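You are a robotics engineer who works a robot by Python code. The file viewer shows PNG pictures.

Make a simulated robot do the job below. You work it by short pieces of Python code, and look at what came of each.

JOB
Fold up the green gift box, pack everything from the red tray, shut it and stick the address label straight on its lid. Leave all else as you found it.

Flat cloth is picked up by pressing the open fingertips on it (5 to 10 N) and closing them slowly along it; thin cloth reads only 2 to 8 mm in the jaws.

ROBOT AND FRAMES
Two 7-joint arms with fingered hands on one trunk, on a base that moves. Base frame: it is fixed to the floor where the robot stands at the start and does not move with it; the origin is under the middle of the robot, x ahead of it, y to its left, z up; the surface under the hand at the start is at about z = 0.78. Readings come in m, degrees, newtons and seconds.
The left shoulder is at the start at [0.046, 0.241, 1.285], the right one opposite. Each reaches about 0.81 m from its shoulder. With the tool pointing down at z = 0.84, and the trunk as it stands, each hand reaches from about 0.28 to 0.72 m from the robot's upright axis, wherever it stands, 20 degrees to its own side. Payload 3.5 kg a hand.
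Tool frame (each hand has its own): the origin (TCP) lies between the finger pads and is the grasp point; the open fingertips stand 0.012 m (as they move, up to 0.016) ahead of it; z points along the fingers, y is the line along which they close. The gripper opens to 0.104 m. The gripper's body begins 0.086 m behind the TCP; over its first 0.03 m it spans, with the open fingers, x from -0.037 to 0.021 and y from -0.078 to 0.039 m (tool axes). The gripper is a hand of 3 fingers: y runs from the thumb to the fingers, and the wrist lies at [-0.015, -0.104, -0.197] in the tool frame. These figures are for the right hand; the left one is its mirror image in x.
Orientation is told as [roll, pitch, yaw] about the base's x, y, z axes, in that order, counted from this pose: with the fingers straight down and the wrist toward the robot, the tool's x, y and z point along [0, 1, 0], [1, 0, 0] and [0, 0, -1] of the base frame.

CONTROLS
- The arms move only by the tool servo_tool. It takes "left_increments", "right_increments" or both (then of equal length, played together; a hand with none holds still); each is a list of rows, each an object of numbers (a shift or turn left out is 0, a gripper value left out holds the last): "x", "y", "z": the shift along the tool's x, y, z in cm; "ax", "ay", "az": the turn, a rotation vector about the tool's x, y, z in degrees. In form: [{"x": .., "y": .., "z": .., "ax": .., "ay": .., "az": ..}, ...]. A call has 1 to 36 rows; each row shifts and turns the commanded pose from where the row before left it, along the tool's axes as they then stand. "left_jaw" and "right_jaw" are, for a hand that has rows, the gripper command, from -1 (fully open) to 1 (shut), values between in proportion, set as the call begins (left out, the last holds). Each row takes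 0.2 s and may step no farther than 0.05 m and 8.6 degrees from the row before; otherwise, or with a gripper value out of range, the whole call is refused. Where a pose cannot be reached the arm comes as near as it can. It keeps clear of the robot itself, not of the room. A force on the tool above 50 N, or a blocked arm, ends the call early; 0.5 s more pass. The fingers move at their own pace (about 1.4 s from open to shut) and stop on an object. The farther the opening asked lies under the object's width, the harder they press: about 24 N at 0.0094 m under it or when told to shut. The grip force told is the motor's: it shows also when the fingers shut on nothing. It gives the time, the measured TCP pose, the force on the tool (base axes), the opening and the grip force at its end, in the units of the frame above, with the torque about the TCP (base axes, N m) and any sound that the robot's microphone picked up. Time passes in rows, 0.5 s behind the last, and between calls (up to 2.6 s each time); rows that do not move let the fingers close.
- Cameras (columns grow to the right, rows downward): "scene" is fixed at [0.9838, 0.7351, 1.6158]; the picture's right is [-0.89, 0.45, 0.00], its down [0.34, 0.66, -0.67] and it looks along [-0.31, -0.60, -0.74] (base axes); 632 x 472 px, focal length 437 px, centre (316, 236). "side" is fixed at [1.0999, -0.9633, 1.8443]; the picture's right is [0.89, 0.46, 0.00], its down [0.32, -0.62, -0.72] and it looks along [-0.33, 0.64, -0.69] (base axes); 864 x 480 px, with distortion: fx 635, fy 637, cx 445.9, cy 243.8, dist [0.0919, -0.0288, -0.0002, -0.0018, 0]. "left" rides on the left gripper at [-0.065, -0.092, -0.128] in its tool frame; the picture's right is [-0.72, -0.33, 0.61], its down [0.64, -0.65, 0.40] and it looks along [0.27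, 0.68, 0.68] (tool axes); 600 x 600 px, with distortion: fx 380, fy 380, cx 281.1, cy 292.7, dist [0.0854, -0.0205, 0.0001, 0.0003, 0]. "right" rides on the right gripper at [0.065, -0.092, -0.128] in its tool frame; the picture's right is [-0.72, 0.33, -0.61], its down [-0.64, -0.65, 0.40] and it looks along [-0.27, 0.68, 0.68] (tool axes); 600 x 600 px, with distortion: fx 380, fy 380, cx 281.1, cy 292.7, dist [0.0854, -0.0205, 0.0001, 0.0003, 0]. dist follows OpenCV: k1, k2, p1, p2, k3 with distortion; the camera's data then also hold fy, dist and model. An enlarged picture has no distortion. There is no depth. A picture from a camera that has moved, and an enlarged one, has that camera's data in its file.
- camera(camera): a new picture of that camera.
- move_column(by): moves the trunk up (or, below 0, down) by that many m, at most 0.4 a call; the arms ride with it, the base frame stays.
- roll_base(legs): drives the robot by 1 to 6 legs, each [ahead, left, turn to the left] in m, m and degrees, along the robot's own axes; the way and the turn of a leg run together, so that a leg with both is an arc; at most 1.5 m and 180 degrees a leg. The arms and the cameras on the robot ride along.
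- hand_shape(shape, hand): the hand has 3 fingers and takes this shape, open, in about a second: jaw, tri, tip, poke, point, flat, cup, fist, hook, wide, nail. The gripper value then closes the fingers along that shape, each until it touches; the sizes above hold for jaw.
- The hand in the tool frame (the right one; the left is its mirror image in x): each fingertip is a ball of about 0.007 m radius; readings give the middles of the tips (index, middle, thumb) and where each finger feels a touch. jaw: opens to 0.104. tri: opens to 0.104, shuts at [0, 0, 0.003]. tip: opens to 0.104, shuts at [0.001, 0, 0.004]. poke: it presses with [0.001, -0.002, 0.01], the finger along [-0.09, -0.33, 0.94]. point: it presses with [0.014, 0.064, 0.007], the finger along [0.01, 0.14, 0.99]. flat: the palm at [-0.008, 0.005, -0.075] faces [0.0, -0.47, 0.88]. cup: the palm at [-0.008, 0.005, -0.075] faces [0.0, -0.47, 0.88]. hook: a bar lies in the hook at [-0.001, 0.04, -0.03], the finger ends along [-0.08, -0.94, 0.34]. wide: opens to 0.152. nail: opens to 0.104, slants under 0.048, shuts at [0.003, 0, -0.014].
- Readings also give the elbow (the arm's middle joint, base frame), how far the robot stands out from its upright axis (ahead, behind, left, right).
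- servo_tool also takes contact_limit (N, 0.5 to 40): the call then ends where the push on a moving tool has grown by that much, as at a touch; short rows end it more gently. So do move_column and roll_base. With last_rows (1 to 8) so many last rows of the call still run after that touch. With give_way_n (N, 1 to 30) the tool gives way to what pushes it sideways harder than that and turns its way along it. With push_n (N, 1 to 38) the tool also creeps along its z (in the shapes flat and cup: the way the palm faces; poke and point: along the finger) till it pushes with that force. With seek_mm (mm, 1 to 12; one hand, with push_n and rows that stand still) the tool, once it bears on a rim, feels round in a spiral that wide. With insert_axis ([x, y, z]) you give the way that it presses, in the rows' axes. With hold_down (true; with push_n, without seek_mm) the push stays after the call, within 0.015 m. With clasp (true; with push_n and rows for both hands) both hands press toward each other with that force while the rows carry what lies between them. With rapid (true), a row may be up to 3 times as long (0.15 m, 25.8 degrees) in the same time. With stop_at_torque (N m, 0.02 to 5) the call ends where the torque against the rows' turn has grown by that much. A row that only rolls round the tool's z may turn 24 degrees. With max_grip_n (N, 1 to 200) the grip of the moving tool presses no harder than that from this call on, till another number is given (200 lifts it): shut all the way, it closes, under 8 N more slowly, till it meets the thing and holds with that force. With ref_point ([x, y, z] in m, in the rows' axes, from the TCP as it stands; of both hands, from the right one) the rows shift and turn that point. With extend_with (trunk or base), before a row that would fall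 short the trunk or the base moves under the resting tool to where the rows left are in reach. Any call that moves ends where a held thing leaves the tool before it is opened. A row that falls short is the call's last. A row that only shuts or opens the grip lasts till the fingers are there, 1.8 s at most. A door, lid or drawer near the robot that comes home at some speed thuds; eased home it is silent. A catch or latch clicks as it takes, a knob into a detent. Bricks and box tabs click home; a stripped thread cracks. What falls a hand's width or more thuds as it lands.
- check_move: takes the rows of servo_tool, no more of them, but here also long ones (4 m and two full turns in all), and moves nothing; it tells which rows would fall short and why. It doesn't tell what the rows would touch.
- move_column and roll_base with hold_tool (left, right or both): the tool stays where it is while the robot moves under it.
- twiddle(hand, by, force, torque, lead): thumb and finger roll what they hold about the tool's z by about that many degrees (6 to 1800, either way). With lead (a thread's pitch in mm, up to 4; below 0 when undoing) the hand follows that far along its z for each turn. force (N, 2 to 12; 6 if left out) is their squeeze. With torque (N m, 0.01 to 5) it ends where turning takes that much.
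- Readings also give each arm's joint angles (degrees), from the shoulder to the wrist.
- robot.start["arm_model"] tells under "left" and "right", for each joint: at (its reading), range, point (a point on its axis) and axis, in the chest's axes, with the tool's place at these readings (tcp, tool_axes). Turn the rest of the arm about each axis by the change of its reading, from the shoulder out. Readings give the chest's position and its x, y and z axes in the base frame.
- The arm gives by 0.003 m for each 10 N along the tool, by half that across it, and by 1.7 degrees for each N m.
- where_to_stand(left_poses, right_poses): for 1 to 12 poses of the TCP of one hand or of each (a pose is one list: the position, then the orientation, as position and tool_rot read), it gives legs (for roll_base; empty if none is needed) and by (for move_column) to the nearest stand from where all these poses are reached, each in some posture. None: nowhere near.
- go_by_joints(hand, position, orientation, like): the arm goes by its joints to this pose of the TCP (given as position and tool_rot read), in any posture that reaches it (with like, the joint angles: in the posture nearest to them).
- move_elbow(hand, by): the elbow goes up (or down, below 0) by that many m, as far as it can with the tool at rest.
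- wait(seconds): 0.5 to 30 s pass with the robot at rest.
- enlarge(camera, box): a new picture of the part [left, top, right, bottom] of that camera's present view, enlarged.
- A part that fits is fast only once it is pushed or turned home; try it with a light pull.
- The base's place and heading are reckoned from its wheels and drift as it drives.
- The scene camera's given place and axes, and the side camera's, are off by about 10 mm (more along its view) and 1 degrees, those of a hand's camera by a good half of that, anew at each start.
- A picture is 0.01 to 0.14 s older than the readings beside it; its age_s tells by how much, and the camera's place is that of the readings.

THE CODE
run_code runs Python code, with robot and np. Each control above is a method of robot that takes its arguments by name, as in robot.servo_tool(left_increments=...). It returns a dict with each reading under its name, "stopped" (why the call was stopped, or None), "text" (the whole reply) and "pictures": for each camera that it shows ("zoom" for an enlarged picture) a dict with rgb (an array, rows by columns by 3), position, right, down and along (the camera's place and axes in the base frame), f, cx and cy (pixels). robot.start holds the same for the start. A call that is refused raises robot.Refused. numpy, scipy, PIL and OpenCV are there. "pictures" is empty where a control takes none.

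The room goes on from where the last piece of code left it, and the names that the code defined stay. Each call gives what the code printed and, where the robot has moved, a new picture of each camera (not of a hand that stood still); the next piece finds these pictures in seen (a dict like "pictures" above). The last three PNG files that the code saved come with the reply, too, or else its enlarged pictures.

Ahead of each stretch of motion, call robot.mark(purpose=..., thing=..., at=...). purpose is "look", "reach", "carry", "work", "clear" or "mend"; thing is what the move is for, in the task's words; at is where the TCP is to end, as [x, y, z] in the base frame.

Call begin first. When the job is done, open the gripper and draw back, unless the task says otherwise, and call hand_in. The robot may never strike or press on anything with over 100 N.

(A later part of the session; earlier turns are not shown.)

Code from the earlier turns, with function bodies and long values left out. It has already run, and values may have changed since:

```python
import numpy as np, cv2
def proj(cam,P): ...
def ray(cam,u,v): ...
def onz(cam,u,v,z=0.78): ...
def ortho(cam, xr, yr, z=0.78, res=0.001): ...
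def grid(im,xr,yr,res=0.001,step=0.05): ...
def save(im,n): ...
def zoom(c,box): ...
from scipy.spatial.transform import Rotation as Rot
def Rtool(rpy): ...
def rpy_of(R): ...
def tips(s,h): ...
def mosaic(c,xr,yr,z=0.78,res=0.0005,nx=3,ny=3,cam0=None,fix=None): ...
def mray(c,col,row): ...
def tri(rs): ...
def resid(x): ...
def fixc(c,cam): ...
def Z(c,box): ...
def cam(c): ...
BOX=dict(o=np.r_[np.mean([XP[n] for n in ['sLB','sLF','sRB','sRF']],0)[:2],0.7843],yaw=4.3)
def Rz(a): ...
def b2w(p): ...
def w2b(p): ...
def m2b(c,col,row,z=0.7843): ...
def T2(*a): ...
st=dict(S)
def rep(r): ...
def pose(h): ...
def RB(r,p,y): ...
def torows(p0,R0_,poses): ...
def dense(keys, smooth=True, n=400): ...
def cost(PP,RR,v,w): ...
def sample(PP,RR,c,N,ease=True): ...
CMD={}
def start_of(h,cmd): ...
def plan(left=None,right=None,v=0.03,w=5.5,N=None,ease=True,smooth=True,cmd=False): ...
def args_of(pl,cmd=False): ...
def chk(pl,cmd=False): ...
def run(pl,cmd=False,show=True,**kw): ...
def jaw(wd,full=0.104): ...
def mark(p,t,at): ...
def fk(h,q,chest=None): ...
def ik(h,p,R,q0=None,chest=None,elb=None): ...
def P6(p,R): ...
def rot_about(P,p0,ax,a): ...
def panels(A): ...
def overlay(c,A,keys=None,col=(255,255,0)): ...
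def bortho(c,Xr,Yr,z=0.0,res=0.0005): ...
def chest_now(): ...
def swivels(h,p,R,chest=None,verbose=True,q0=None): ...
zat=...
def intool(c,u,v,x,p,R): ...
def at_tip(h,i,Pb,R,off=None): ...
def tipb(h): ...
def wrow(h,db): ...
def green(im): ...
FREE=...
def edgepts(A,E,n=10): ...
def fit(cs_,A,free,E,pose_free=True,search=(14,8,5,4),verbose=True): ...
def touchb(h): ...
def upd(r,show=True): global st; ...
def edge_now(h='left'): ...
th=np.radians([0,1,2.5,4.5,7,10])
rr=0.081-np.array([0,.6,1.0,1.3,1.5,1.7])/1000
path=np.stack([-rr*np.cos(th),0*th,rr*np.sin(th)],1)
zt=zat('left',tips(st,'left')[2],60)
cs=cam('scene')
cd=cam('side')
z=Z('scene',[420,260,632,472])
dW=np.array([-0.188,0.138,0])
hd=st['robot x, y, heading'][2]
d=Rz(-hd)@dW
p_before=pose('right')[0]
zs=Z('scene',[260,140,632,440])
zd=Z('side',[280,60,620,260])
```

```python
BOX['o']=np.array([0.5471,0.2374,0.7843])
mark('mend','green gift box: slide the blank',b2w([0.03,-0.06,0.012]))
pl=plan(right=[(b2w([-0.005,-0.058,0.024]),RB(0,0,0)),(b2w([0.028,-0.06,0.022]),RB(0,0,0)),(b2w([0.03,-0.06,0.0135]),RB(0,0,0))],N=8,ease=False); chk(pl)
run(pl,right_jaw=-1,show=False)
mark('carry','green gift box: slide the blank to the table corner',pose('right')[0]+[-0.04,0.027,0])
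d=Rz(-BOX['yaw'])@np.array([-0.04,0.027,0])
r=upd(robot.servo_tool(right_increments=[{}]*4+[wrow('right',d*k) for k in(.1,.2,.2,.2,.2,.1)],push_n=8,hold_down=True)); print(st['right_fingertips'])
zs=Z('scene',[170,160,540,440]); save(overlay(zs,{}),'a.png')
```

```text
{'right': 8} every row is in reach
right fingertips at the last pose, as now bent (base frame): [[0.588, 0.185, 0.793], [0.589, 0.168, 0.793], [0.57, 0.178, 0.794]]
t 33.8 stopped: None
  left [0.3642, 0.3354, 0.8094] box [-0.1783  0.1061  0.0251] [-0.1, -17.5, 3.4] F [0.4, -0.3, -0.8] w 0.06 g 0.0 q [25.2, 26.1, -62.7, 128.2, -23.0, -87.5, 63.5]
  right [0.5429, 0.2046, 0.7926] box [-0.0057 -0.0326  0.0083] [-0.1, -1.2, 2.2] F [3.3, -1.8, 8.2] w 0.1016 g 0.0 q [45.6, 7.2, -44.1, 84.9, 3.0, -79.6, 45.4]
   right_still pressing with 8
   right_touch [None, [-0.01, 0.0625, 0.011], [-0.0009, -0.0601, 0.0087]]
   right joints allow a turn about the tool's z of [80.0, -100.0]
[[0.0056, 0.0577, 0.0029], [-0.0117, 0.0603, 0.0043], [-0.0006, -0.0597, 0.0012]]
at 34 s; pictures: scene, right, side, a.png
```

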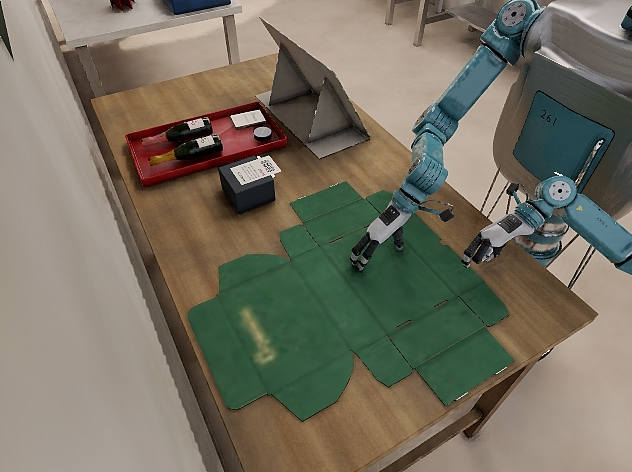

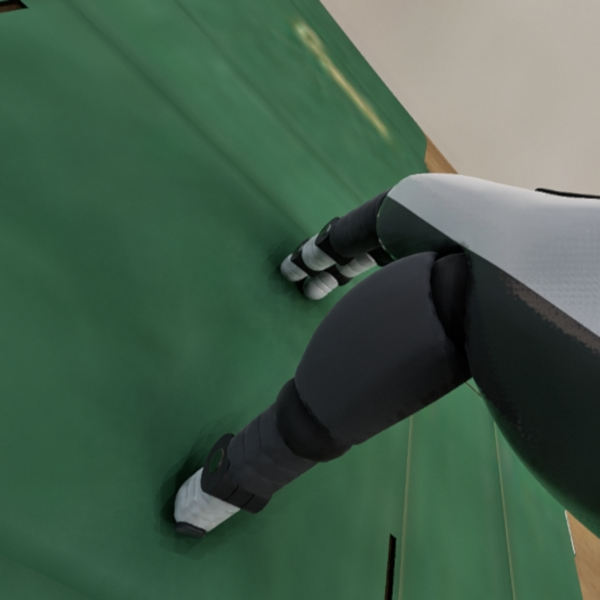

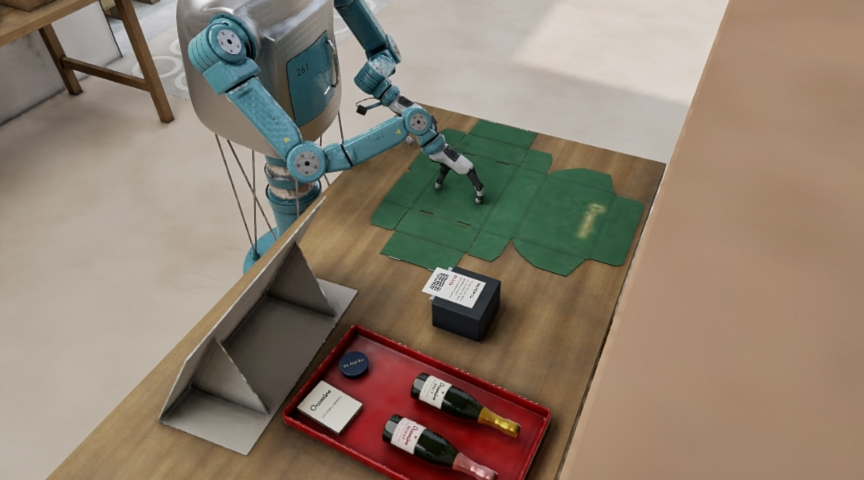

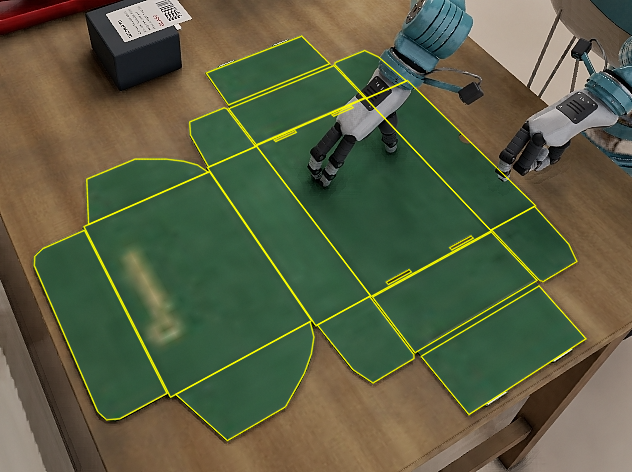

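```python
Rd=RB(0,-27,0); off=[0,-0.059,0.002]
tR=at_tip('right',2,[0.106,-0.244,0.009],Rd,off); tL=at_tip('left',2,[0.106,0.25,0.009],Rd,off)
vR=at_tip('right',2,[0.085,-0.225,0.03],RB(0,-24,0),off); vL=at_tip('left',2,[0.075,0.24,0.035],RB(0,-25,0),off)
pl=plan(left=[(b2w([-0.10,0.15,0.06]),RB(0,-18,0)),vL,tL],right=[(b2w([0.015,-0.06,0.04]),RB(0,-4,0)),vR,tR],v=0.03)
r=chk(pl)
if 'short' not in r['text']:
    mark('reach','green gift box: slide the blank',tR[0])
    run(pl,left_jaw=-1); print(tipb('left'),tipb('right'))
    zs=Z('scene',[170,160,540,440]); save(zs['rgb'],'a.png')
```

```text
{'left': 13, 'right': 13} every row is in reach
left fingertips at the last pose, as now bent (base frame): [[0.724, 0.495, 0.844], [0.668, 0.501, 0.863], [0.657, 0.492, 0.811]]
right fingertips at the last pose, as now bent (base frame): [[0.767, 0.011, 0.836], [0.77, -0.005, 0.835], [0.66, 0.0, 0.786]]
t 36.9 stopped: None
  left [0.6925, 0.492, 0.823] box [0.1567 0.2478 0.0387] [0.0, -26.9, 2.8] F [-0.5, -0.4, -0.7] w 0.1038 g 0.0 q [58.8, 18.9, -47.4, 54.6, 5.2, -30.0, 45.0]
  right [0.7151, 0.0041, 0.8179] box [ 0.1574 -0.2406  0.0336] [0.5, -25.3, 2.7] F [-2.2, 0.5, 8.1] w 0.1011 g 0.0 q [52.1, 22.3, -33.1, 59.2, 11.3, -31.9, 30.1]
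   right_touch [None, None, [0.0053, -0.0721, 0.0051]]
   left joints allow a turn about the tool's z of [20.0, -60.0]
   right joints allow a turn about the tool's z of [70.0, -20.0]
[[0.2096 0.2484 0.0639]
 [0.1323 0.2567 0.0792]
 [0.1041 0.2472 0.0091]] [[ 0.2108 -0.2348  0.0557]
 [ 0.2131 -0.2505  0.0551]
 [ 0.0997 -0.2393  0.005 ]]
at 37 s; pictures: scene, right, left, side, a.png
```

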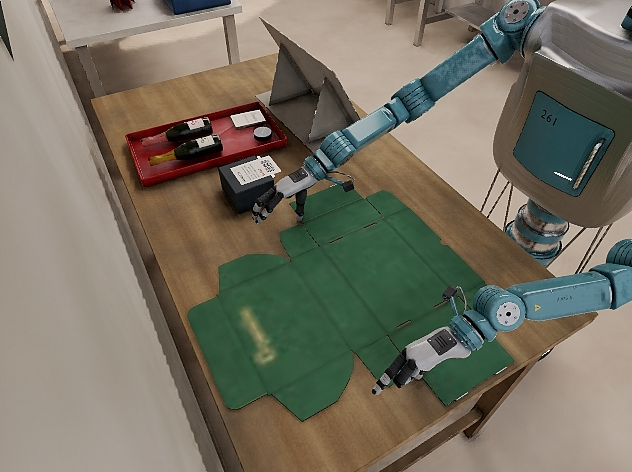

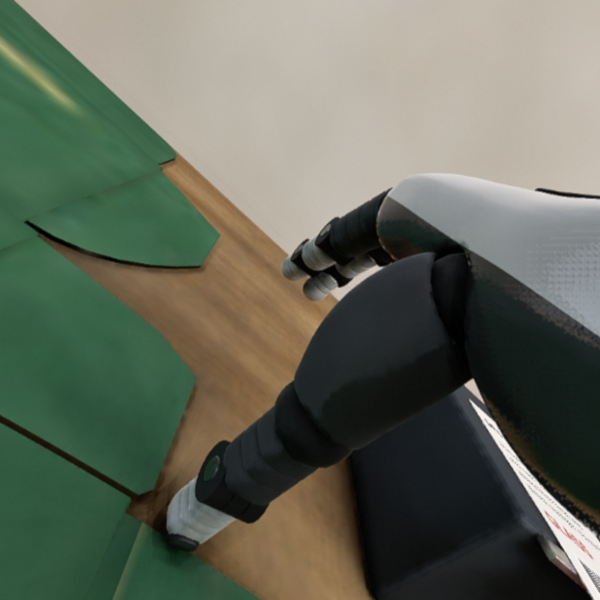

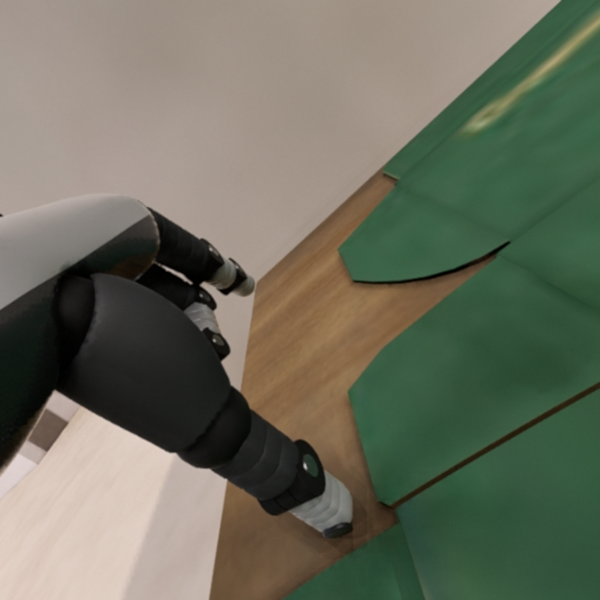

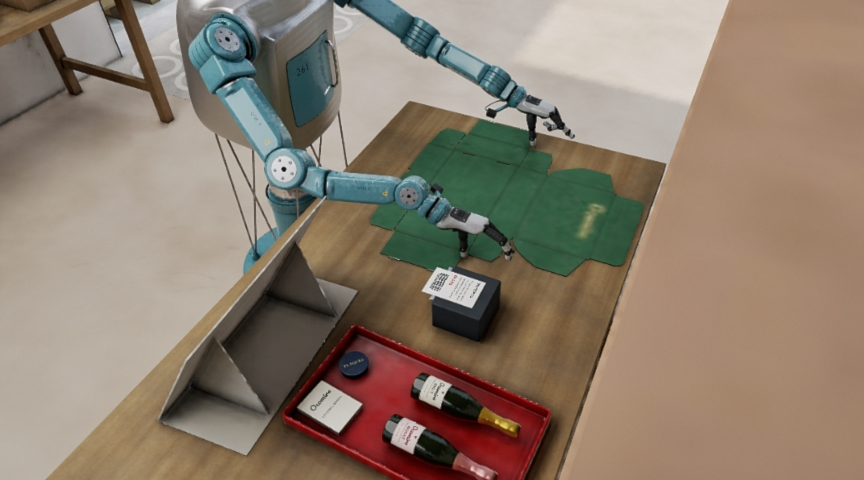

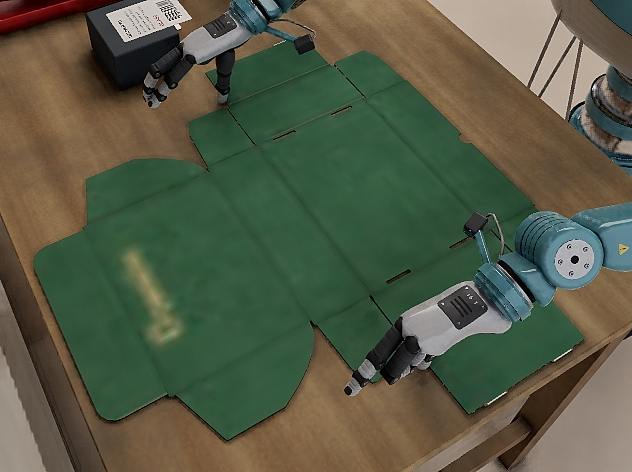

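```python
def cmd_est(h):
    p,R=pose(h); F=np.array(st[h+'_contact_force'],float); T=np.array(st[h+'_wrist_torque'],float)
    if np.linalg.norm(F)<1.6: return p,R
    z=R[:,2]; Fz=F@z
    return p-(0.0003*Fz*z+0.00015*(F-Fz*z)), Rot.from_rotvec(-np.radians(1.7)*T).as_matrix()@R
def start_of(h,cmd): return CMD[h] if (cmd and h in CMD) else cmd_est(h)
print(st['right_wrist_torque'],rpy_of(cmd_est('right')[1]),w2b(cmd_est('right')[0]))
tR=at_tip('right',2,[0.108,-0.243,0.0075],Rd,off); tL=at_tip('left',2,[0.107,0.248,0.0075],Rd,off)
mark('reach','green gift box: slide the blank',tR[0])
run(plan(left=[tL],right=[tR],N=2)); print(tipb('left'),tipb('right'))
```

```text
[0.02, 0.66, -0.05] [  0.40213956 -26.41905558   2.82768819] [ 0.15824019 -0.24066604  0.03126671]
t 38.6 stopped: None
  left [0.6953, 0.4917, 0.8205] box [0.1594 0.2474 0.0362] [0.0, -27.0, 2.2] F [-0.6, 0.3, -0.3] w 0.1038 g 0.1 q [59.3, 18.6, -47.8, 53.4, 6.0, -29.0, 44.3]
  right [0.7155, -0.0011, 0.8195] box [ 0.1576 -0.2458  0.0352] [-0.4, -26.0, 2.4] F [0.2, -0.4, 0.0] w 0.0961 g 0.1 q [51.3, 22.3, -32.3, 60.0, 8.8, -31.8, 31.1]
   left joints allow a turn about the tool's z of [20.0, -60.0]
   right joints allow a turn about the tool's z of [70.0, -20.0]
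[[0.2123 0.2474 0.0615]
 [0.1351 0.2566 0.0766]
 [0.1069 0.2473 0.0065]] [[ 0.2107 -0.2404  0.0579]
 [ 0.2129 -0.2561  0.0575]
 [ 0.1049 -0.2456  0.0071]]
at 39 s; pictures: scene, right, side
```

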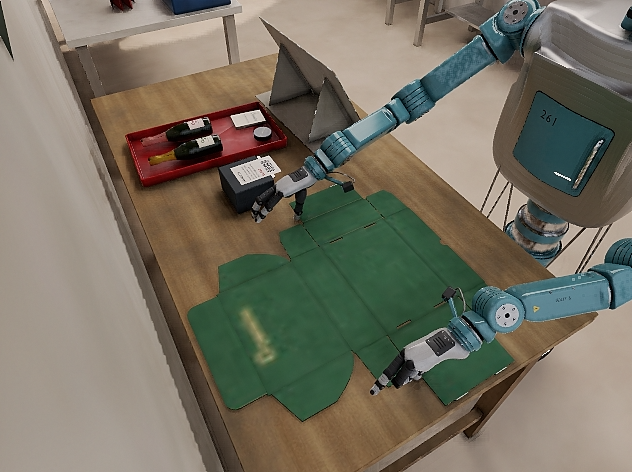

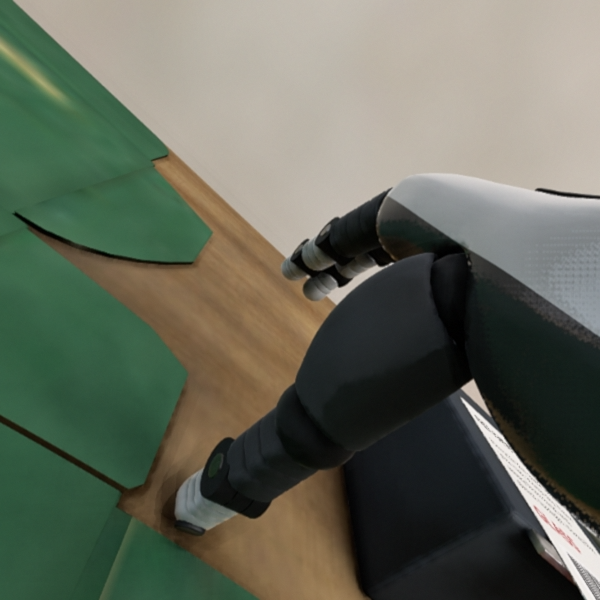

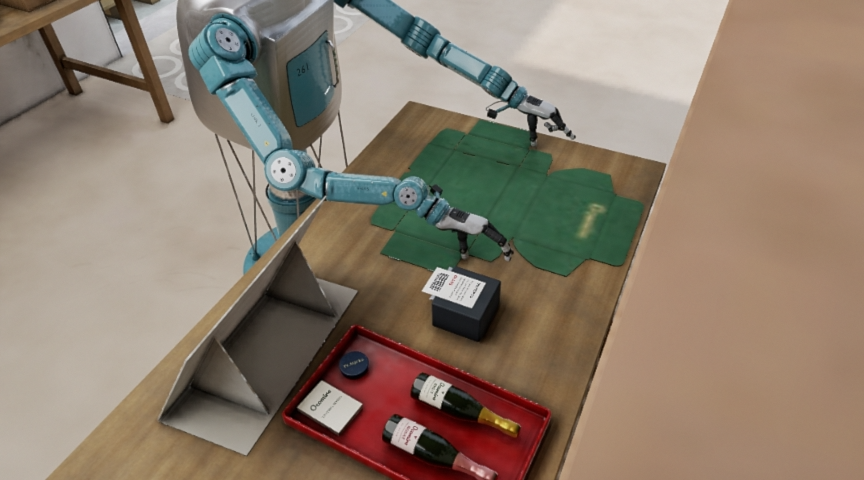

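```python
def ramp(n):
    u=np.arange(n+1)/n; u=u-0.8*np.sin(2*np.pi*u)/(2*np.pi); return np.diff(u)
def Wrow(h,dw):
    d=pose(h)[1].T@np.array(dw,float)*100; return dict(x=float(d[0]),y=float(d[1]),z=float(d[2]))
dL=np.array([-0.194,0.044,0]); dR=np.array([-0.192,0.052,0])
L=[Wrow('left',[0,0,-0.001]),{},{}]+[Wrow('left',dL*k) for k in ramp(14)]; Rr=[Wrow('right',[0,0,-0.0015]),{},{}]+[Wrow('right',dR*k) for k in ramp(14)]
r=robot.check_move(left_increments=L,right_increments=Rr); print(r['text'])
if 'short' not in r['text']:
    mark('carry','green gift box: slide the blank to the table edge',pose('right')[0]+dR)
    r=upd(robot.servo_tool(left_increments=L,right_increments=Rr,push_n=1.5))
    BOX['o']=BOX['o']+[-0.188,0.045,0]
    zs=Z('scene',[260,140,632,440]); zd=Z('side',[280,60,620,260])
    save(overlay(zs,{}),'a.png');save(overlay(zd,{}),'b.png')
```

```text
every row is in reach
left fingertips at the last pose, as now bent (base frame): [[0.554, 0.539, 0.844], [0.476, 0.545, 0.859], [0.449, 0.535, 0.79]]
right fingertips at the last pose, as now bent (base frame): [[0.576, 0.06, 0.838], [0.578, 0.043, 0.838], [0.471, 0.049, 0.787]]
t 44.5 stopped: None
  left [0.5094, 0.5366, 0.8158] box [-0.0243  0.3006  0.0315] [-0.4, -26.3, 2.5] F [6.2, -1.9, 18.2] w 0.1038 g 0.1 q [25.7, 44.7, -35.5, 106.9, -0.8, -44.4, 54.6]
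  right [0.5327, 0.0518, 0.8118] box [-0.0227 -0.1848  0.0275] [-0.1, -26.4, 2.6] F [7.5, 2.0, 19.2] w 0.0944 g 0.0 q [17.4, 25.5, -24.8, 110.6, -10.5, -53.3, 41.5]
   left_touch [None, None, [-0.0026, -0.0799, -0.0004]]
   right_touch [None, None, [-0.0032, -0.0537, 0.0084]]
   left joints allow a turn about the tool's z of [40.0, -230.0]
   right joints allow a turn about the tool's z of [50.0, -280.0]
at 45 s; pictures: scene, right, left, side, a.png, b.png
```

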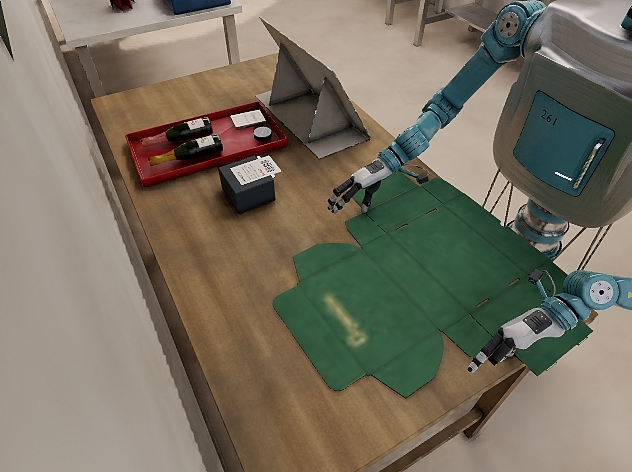

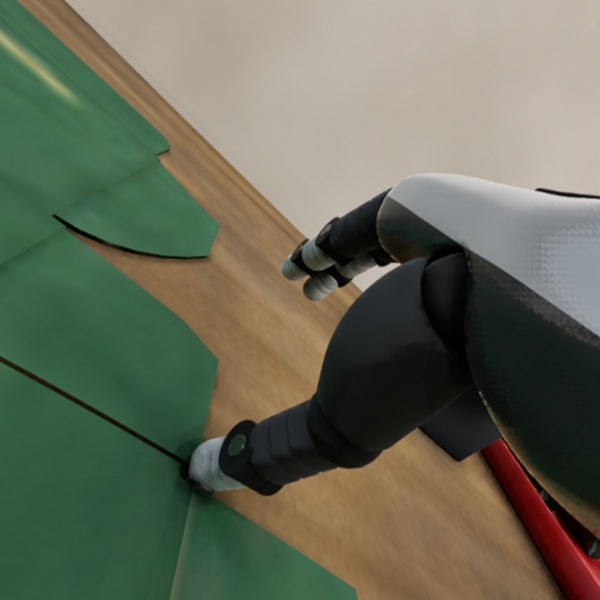

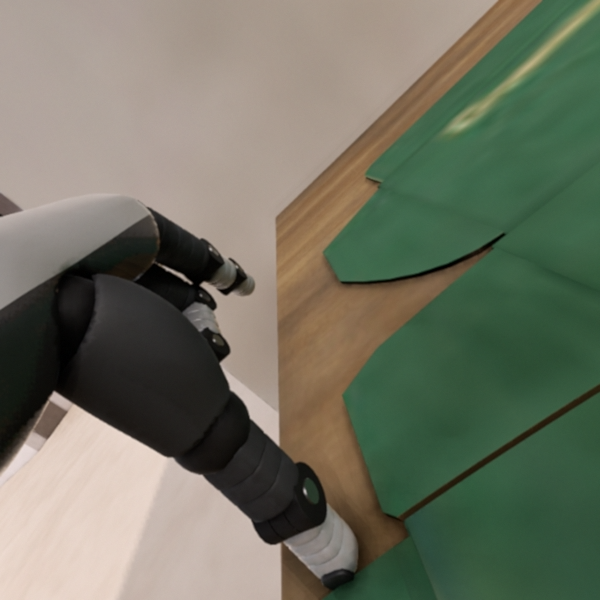

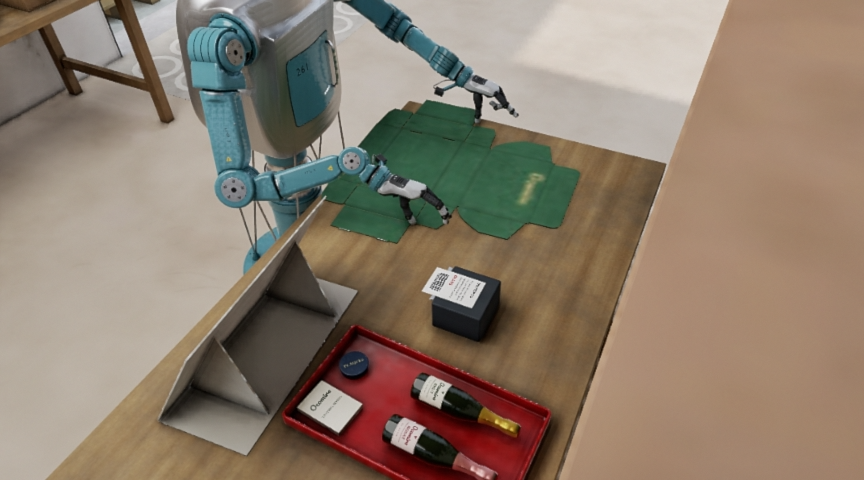

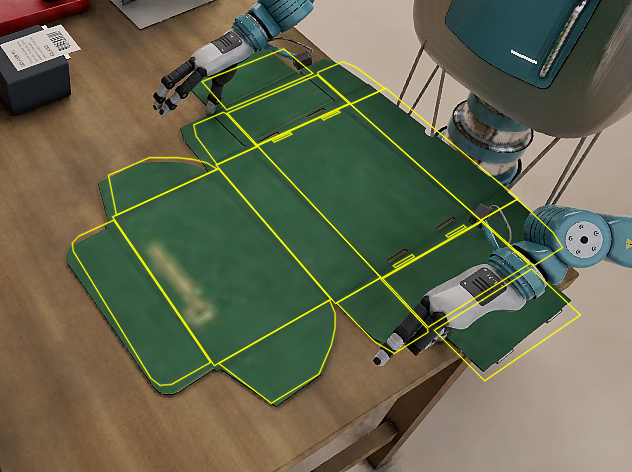

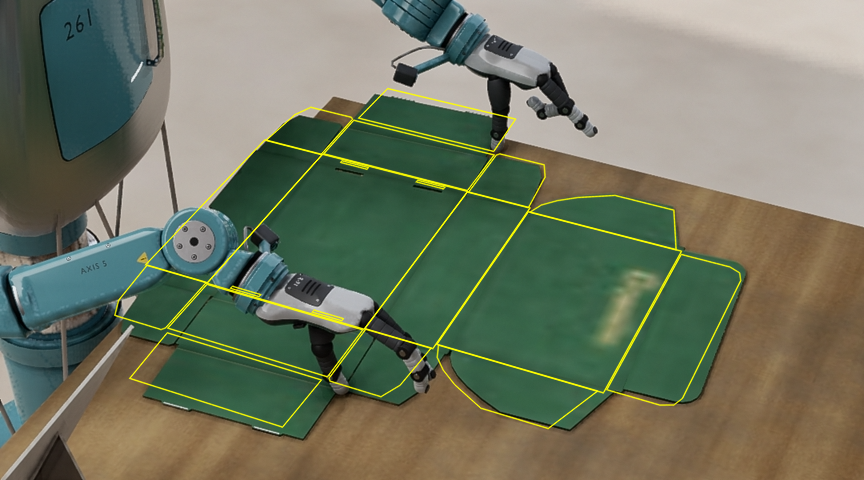

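```python
BOX['o']=BOX['o']+[0.012,-0.012,0]; BOX['yaw']=4.5
fit([zs,zd],{},[],FREE,search=(20,14,8,5,4))
print(tipb('left'),touchb('left'),tipb('right'),touchb('right'),st['left_fingertips'],st['right_fingertips'],st['left_wrist_torque'],st['right_wrist_torque'])
print(st['chest position'])
save(overlay(zs,{}),'a.png'); cl=cam('left');cr=cam('right')
save(cv2.resize(np.hstack([overlay(cl,{}),overlay(cr,{})]),None,fx=1.4,fy=1.4),'c.png')
```

```text
fit 272 med 0.34 mm [0.3688 0.2698 0.7843] 5.89 {}
[[0.2204 0.2481 0.0561]
 [0.144  0.2617 0.0722]
 [0.1015 0.2573 0.0033]] [None, None, array([ 0.0954,  0.2526, -0.0035])] [[ 0.1939 -0.2311  0.0505]
 [ 0.1952 -0.2469  0.0501]
 [ 0.098  -0.2307  0.0042]] [None, None, array([ 0.0962, -0.2343, -0.0039])] [[0.0003, 0.0586, 0.0015], [0.009, -0.0034, -0.0471], [0.0024, -0.0717, -0.004]] [[0.0056, 0.0577, 0.0029], [-0.0101, 0.0595, 0.0043], [0.0005, -0.0487, 0.0018]] [-0.13, 1.09, 0.15] [-0.03, 0.6, -0.04]
[0.0089, 0.2303, 1.1662]
at 46 s; pictures: a.png, c.png
```

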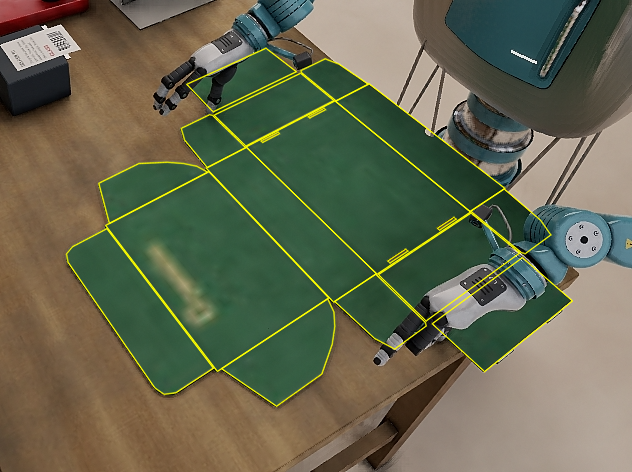

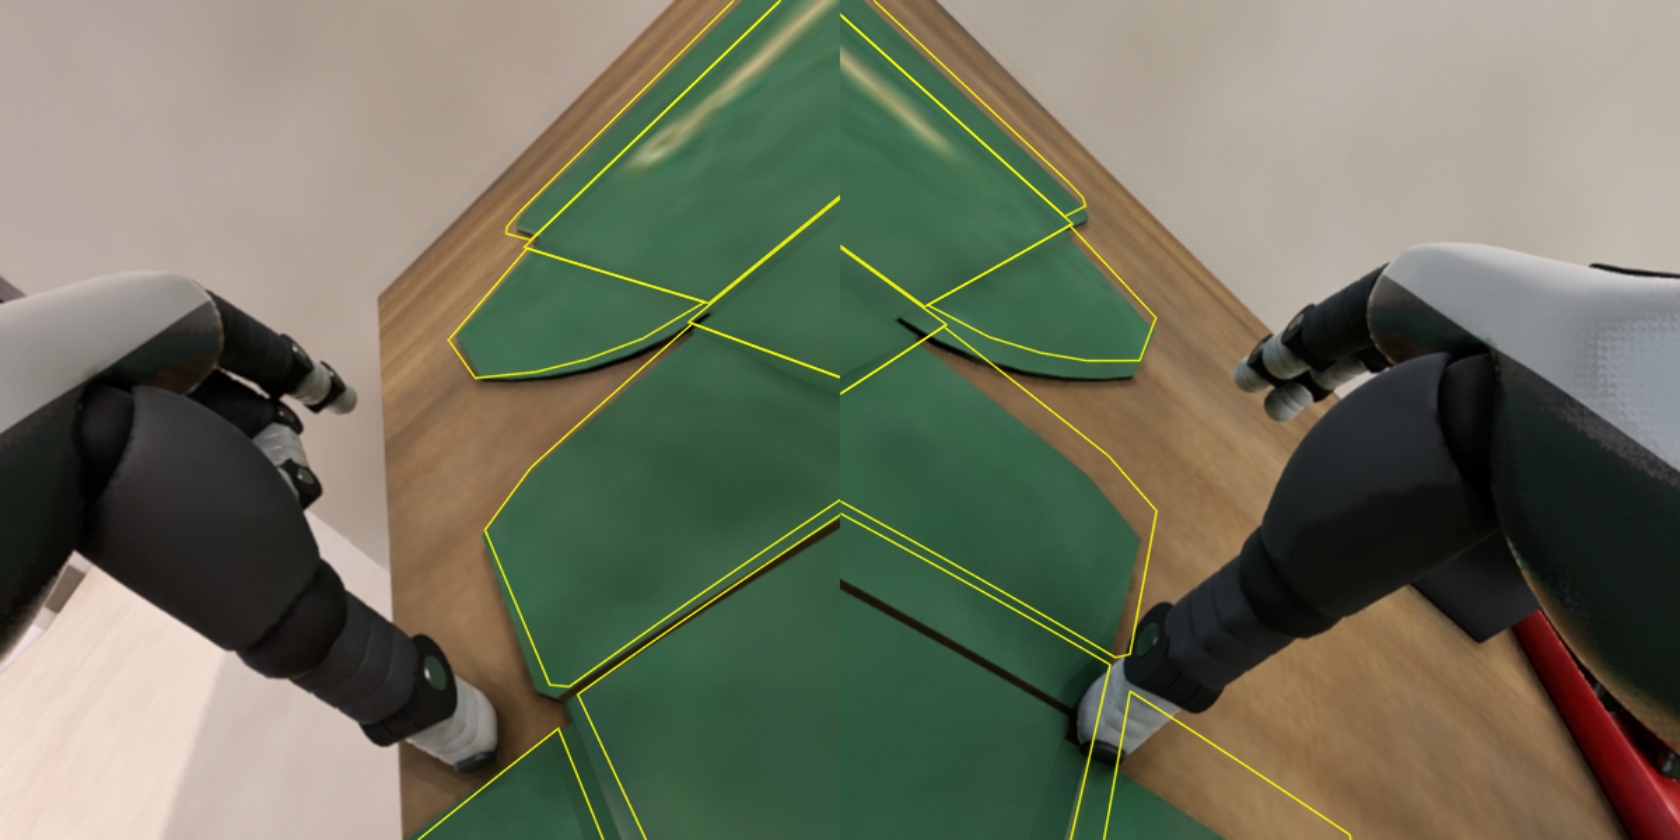

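```python
pr,Rr_=cmd_est('right'); pl_,Rl_=cmd_est('left')
pl=plan(left=[(pl_+[0,0,0.03],Rl_),(np.array([0.44,0.50,0.88]),Rtool([0,-20,4]))],N=6)
n=len(pl['left']); pl['right']=[(pr+np.array([0,0,0.0075])*min(1,(i+1)/4),Rr_) for i in range(n)]
chk(pl)
mark('clear','green gift box',[0.44,0.50,0.88])
run(pl); print(tipb('right'),touchb('right'),st['right_fingertips'])
```

```text
{'left': 6, 'right': 6} every row is in reach
left fingertips at the last pose, as now bent (base frame): [[0.496, 0.503, 0.891], [0.421, 0.507, 0.917], [0.381, 0.495, 0.854]]
right fingertips at the last pose, as now bent (base frame): [[0.584, 0.059, 0.831], [0.586, 0.042, 0.831], [0.474, 0.049, 0.78]]
t 47.5 stopped: None
  left [0.44, 0.4988, 0.8752] box [0.0943 0.2205 0.0909] [0.2, -18.9, 4.1] F [0.5, 0.0, 0.3] w 0.0985 g 0.1 q [26.7, 49.1, -35.3, 129.7, 7.5, -70.9, 54.6]
  right [0.5299, 0.0501, 0.8112] box [ 0.1378 -0.2351  0.0269] [-0.4, -26.0, 2.6] F [2.0, -0.1, 5.2] w 0.0995 g 0.1 q [17.1, 25.7, -24.7, 111.3, -10.1, -54.0, 41.2]
   right_touch [None, None, [0.0045, -0.0658, 0.0009]]
   left joints allow a turn about the tool's z of [250.0, -90.0]
   right joints allow a turn about the tool's z of [50.0, -280.0]
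[[ 0.1911 -0.2325  0.0496]
 [ 0.1924 -0.2483  0.0492]
 [ 0.0814 -0.2294  0.0005]] [None, None, array([ 0.0794, -0.2272, -0.0028])] [[0.0056, 0.0577, 0.0029], [-0.0101, 0.0595, 0.0043], [0.0024, -0.0624, -0.0011]]
at 47 s; pictures: scene, right, left, side
```

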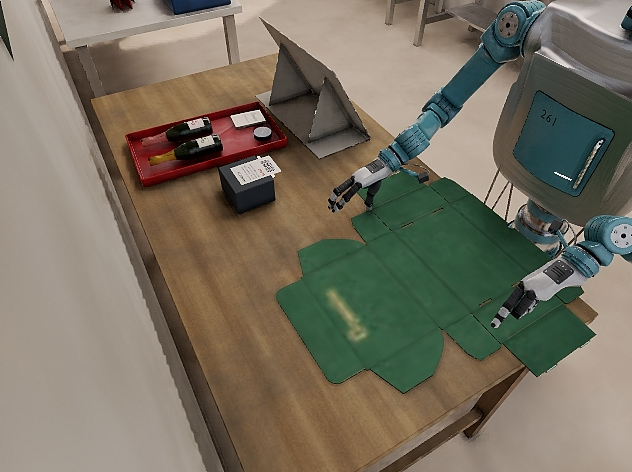

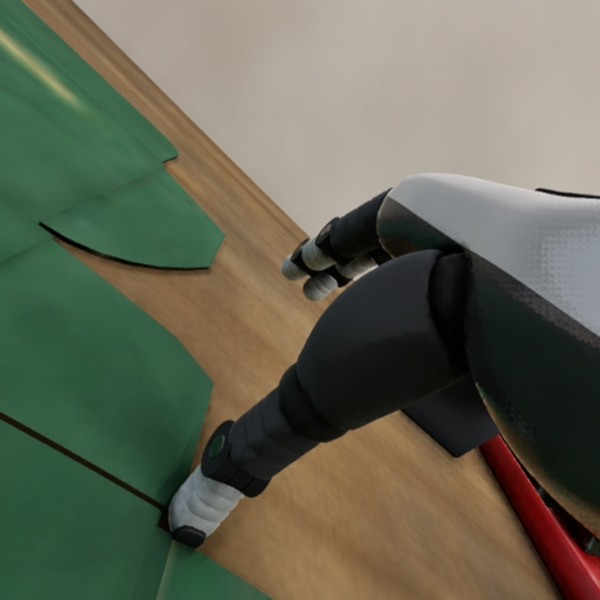

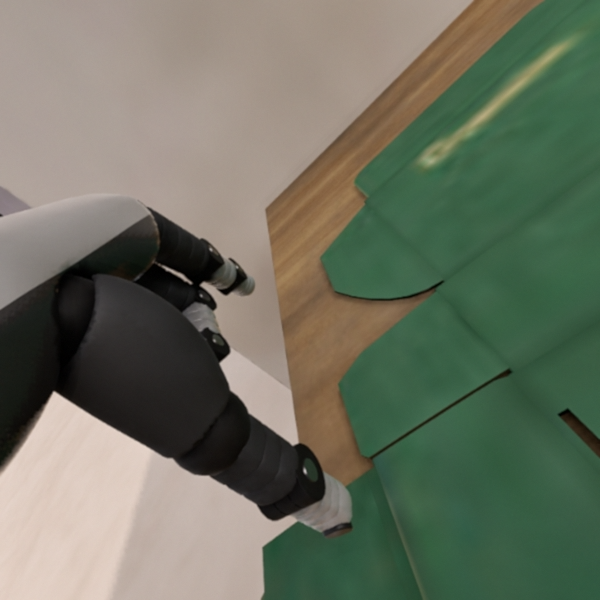

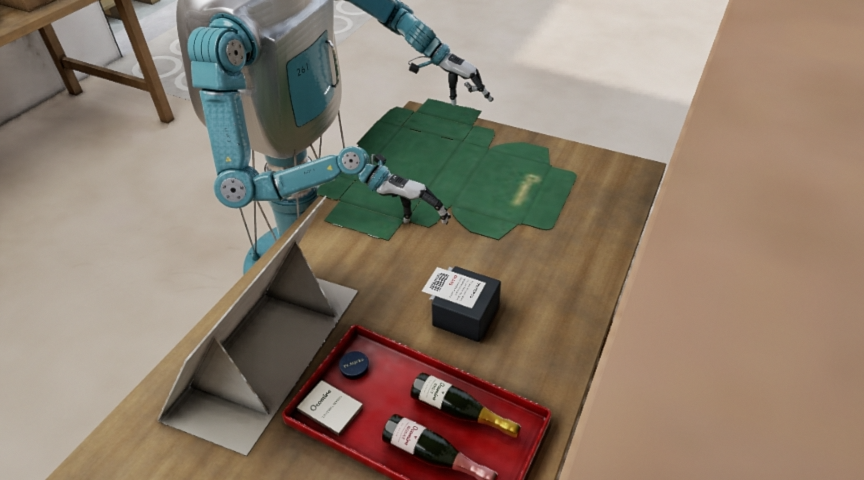

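```python
def refit(A,free=(),E=None,sbox=[260,140,632,440],dbox=[280,60,620,260],search=(20,14,8,5,4),**k):
    global zs,zd
    zs=Z('scene',sbox); zd=Z('side',dbox)
    return fit([zs,zd],A,list(free),E or FREE,search=search,**k)
BOX['o']=BOX['o']+[-0.008,0.003,0]; BOX['yaw']=3.5
refit({})
dR=np.array([0.0,0.10,0])
Rr=[Wrow('right',[0,0,0.001]),{}]+[Wrow('right',dR*k) for k in ramp(10)]
r=robot.check_move(right_increments=Rr); print(r['text'])
if 'short' not in r['text']:
    mark('carry','green gift box: slide the blank to the table corner',pose('right')[0]+dR)
    r=upd(robot.servo_tool(right_increments=Rr,push_n=2.5))
    BOX['o']=BOX['o']+dR
    refit({},sbox=[260,160,632,460],search=(30,20,14,8,5,4)); print(tipb('right'),touchb('right'))
    save(overlay(zs,{}),'a.png');save(overlay(zd,{}),'b.png')
```

```text
fit 284 med 0.43 mm [0.3578 0.2736 0.7843] 3.5 {}
every row is in reach
right fingertips at the last pose, as now bent (base frame): [[0.583, 0.159, 0.832], [0.586, 0.142, 0.832], [0.474, 0.15, 0.782]]
t 50.2 stopped: None
  left [0.4403, 0.4989, 0.8749] box [0.0961 0.2198 0.0906] [0.2, -18.9, 4.1] F [0.3, -0.5, -0.5] w 0.0985 g 0.0 q [26.7, 49.0, -35.3, 129.6, 7.5, -70.8, 54.6]
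  right [0.5284, 0.1507, 0.8116] box [ 0.1627 -0.1331  0.0273] [-0.5, -26.0, 2.8] F [0.5, -1.2, 3.0] w 0.0995 g 0.0 q [21.0, 10.1, -32.0, 105.7, -23.7, -59.5, 41.5]
   right_touch [None, None, [0.0032, -0.0655, 0.0035]]
   right joints allow a turn about the tool's z of [30.0, -270.0]
fit 227 med 0.41 mm [0.3422 0.367  0.7843] 6.71 {}
[[ 0.2131 -0.2346  0.0499]
 [ 0.2142 -0.2504  0.0496]
 [ 0.1026 -0.2321  0.0008]] [None, None, array([ 0.1027, -0.2295, -0.0046])]
at 50 s; pictures: scene, right, side, a.png, b.png
```

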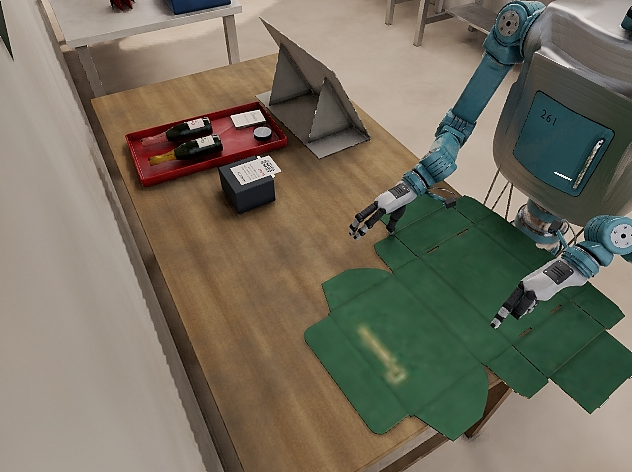

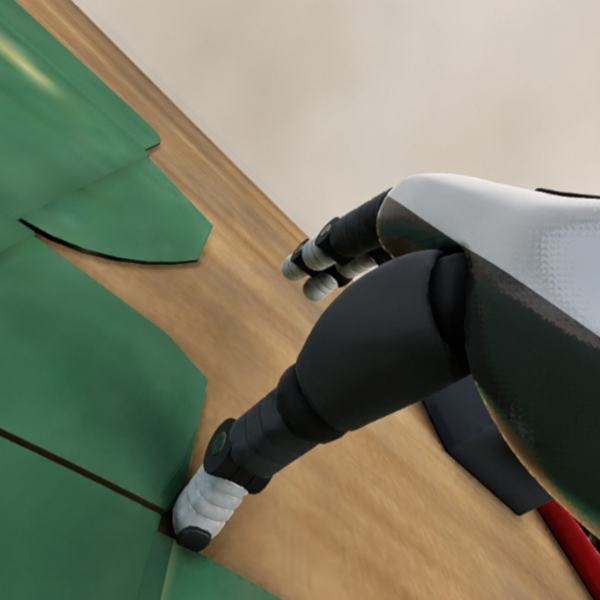

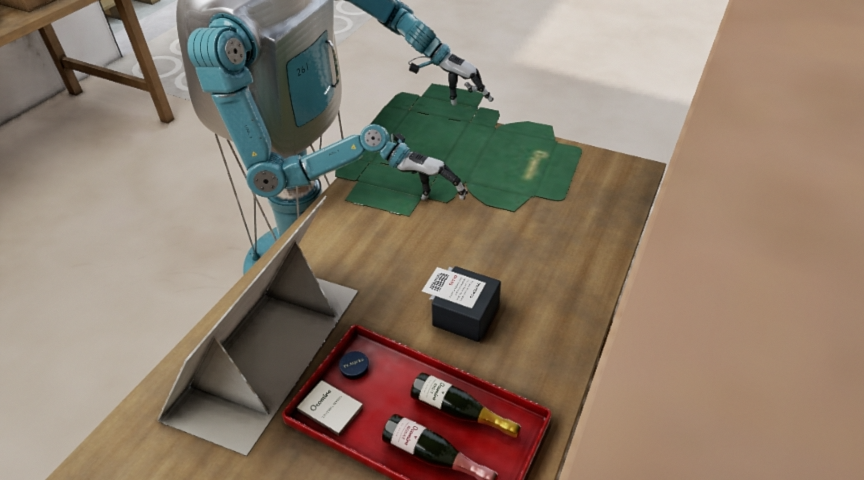

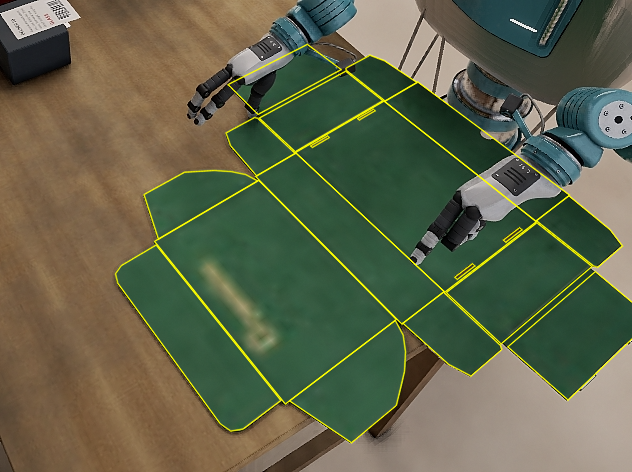

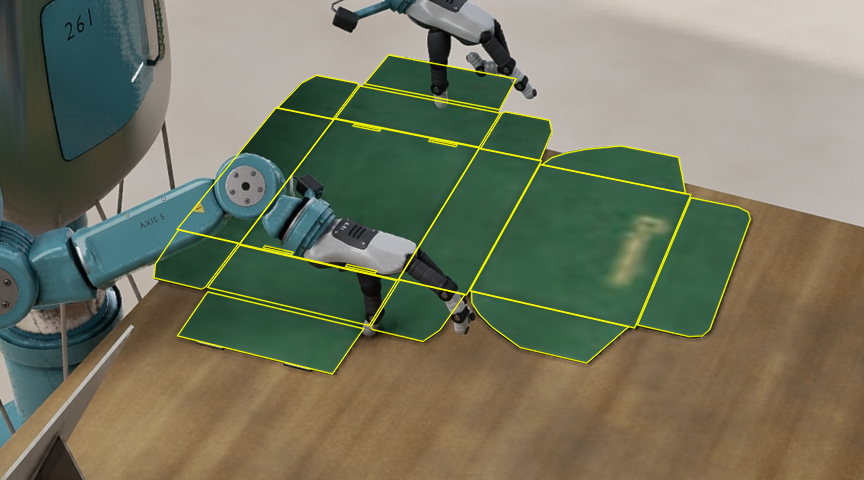

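```python
pr,Rr_=cmd_est('right')
mark('clear','green gift box',pr+[0,0,0.03])
run(plan(right=[(pr+[0.002,-0.003,0.01],Rr_),(pr+[0.0,-0.005,0.035],Rtool([0,-14,4]))],N=3),right_jaw=-1,show=False)
def goto_base(x,y,hd,**k):
    x0,y0,h0=st['robot x, y, heading']; d=Rz(-h0)@np.array([x-x0,y-y0,0]); a=np.radians(hd-h0)
    if abs(a)>1e-4:
        Mx=np.array([[np.sin(a),-(1-np.cos(a))],[1-np.cos(a),np.sin(a)]])/a; d[:2]=np.linalg.solve(Mx,d[:2])
    return upd(robot.roll_base(legs=[[float(d[0]),float(d[1]),float(hd-h0)]],**k))
tb=b2w([-0.53,0.0,0])
mark('reach','green gift box: front wall',b2w([0.02,-0.05,0.06]))
goto_base(tb[0],tb[1],BOX['yaw']); print(st['robot x, y, heading'])
cl=cam('left');cr=cam('right')
save(cv2.resize(np.hstack([overlay(cl,{}),overlay(cr,{})]),None,fx=1.4,fy=1.4),'c.png')
```

```text
t 52.9 stopped: None
  left [0.2954, 0.5973, 0.8747] box [-0.0195  0.2342  0.0904] [0.2, -18.9, 6.4] F [0.2, -0.1, -0.5] w 0.0985 g 0.0 q [26.8, 49.1, -35.3, 129.6, 7.6, -70.9, 54.6]
  right [0.3972, 0.2486, 0.8459] box [ 0.0408 -0.124   0.0616] [0.1, -14.2, 6.1] F [-0.4, -1.2, 0.4] w 0.1001 g 0.0 q [31.7, 12.0, -31.6, 108.2, -6.0, -77.9, 34.9]
[-0.1814, 0.3027, 6.7]
at 53 s; pictures: scene, right, left, side, c.png
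```

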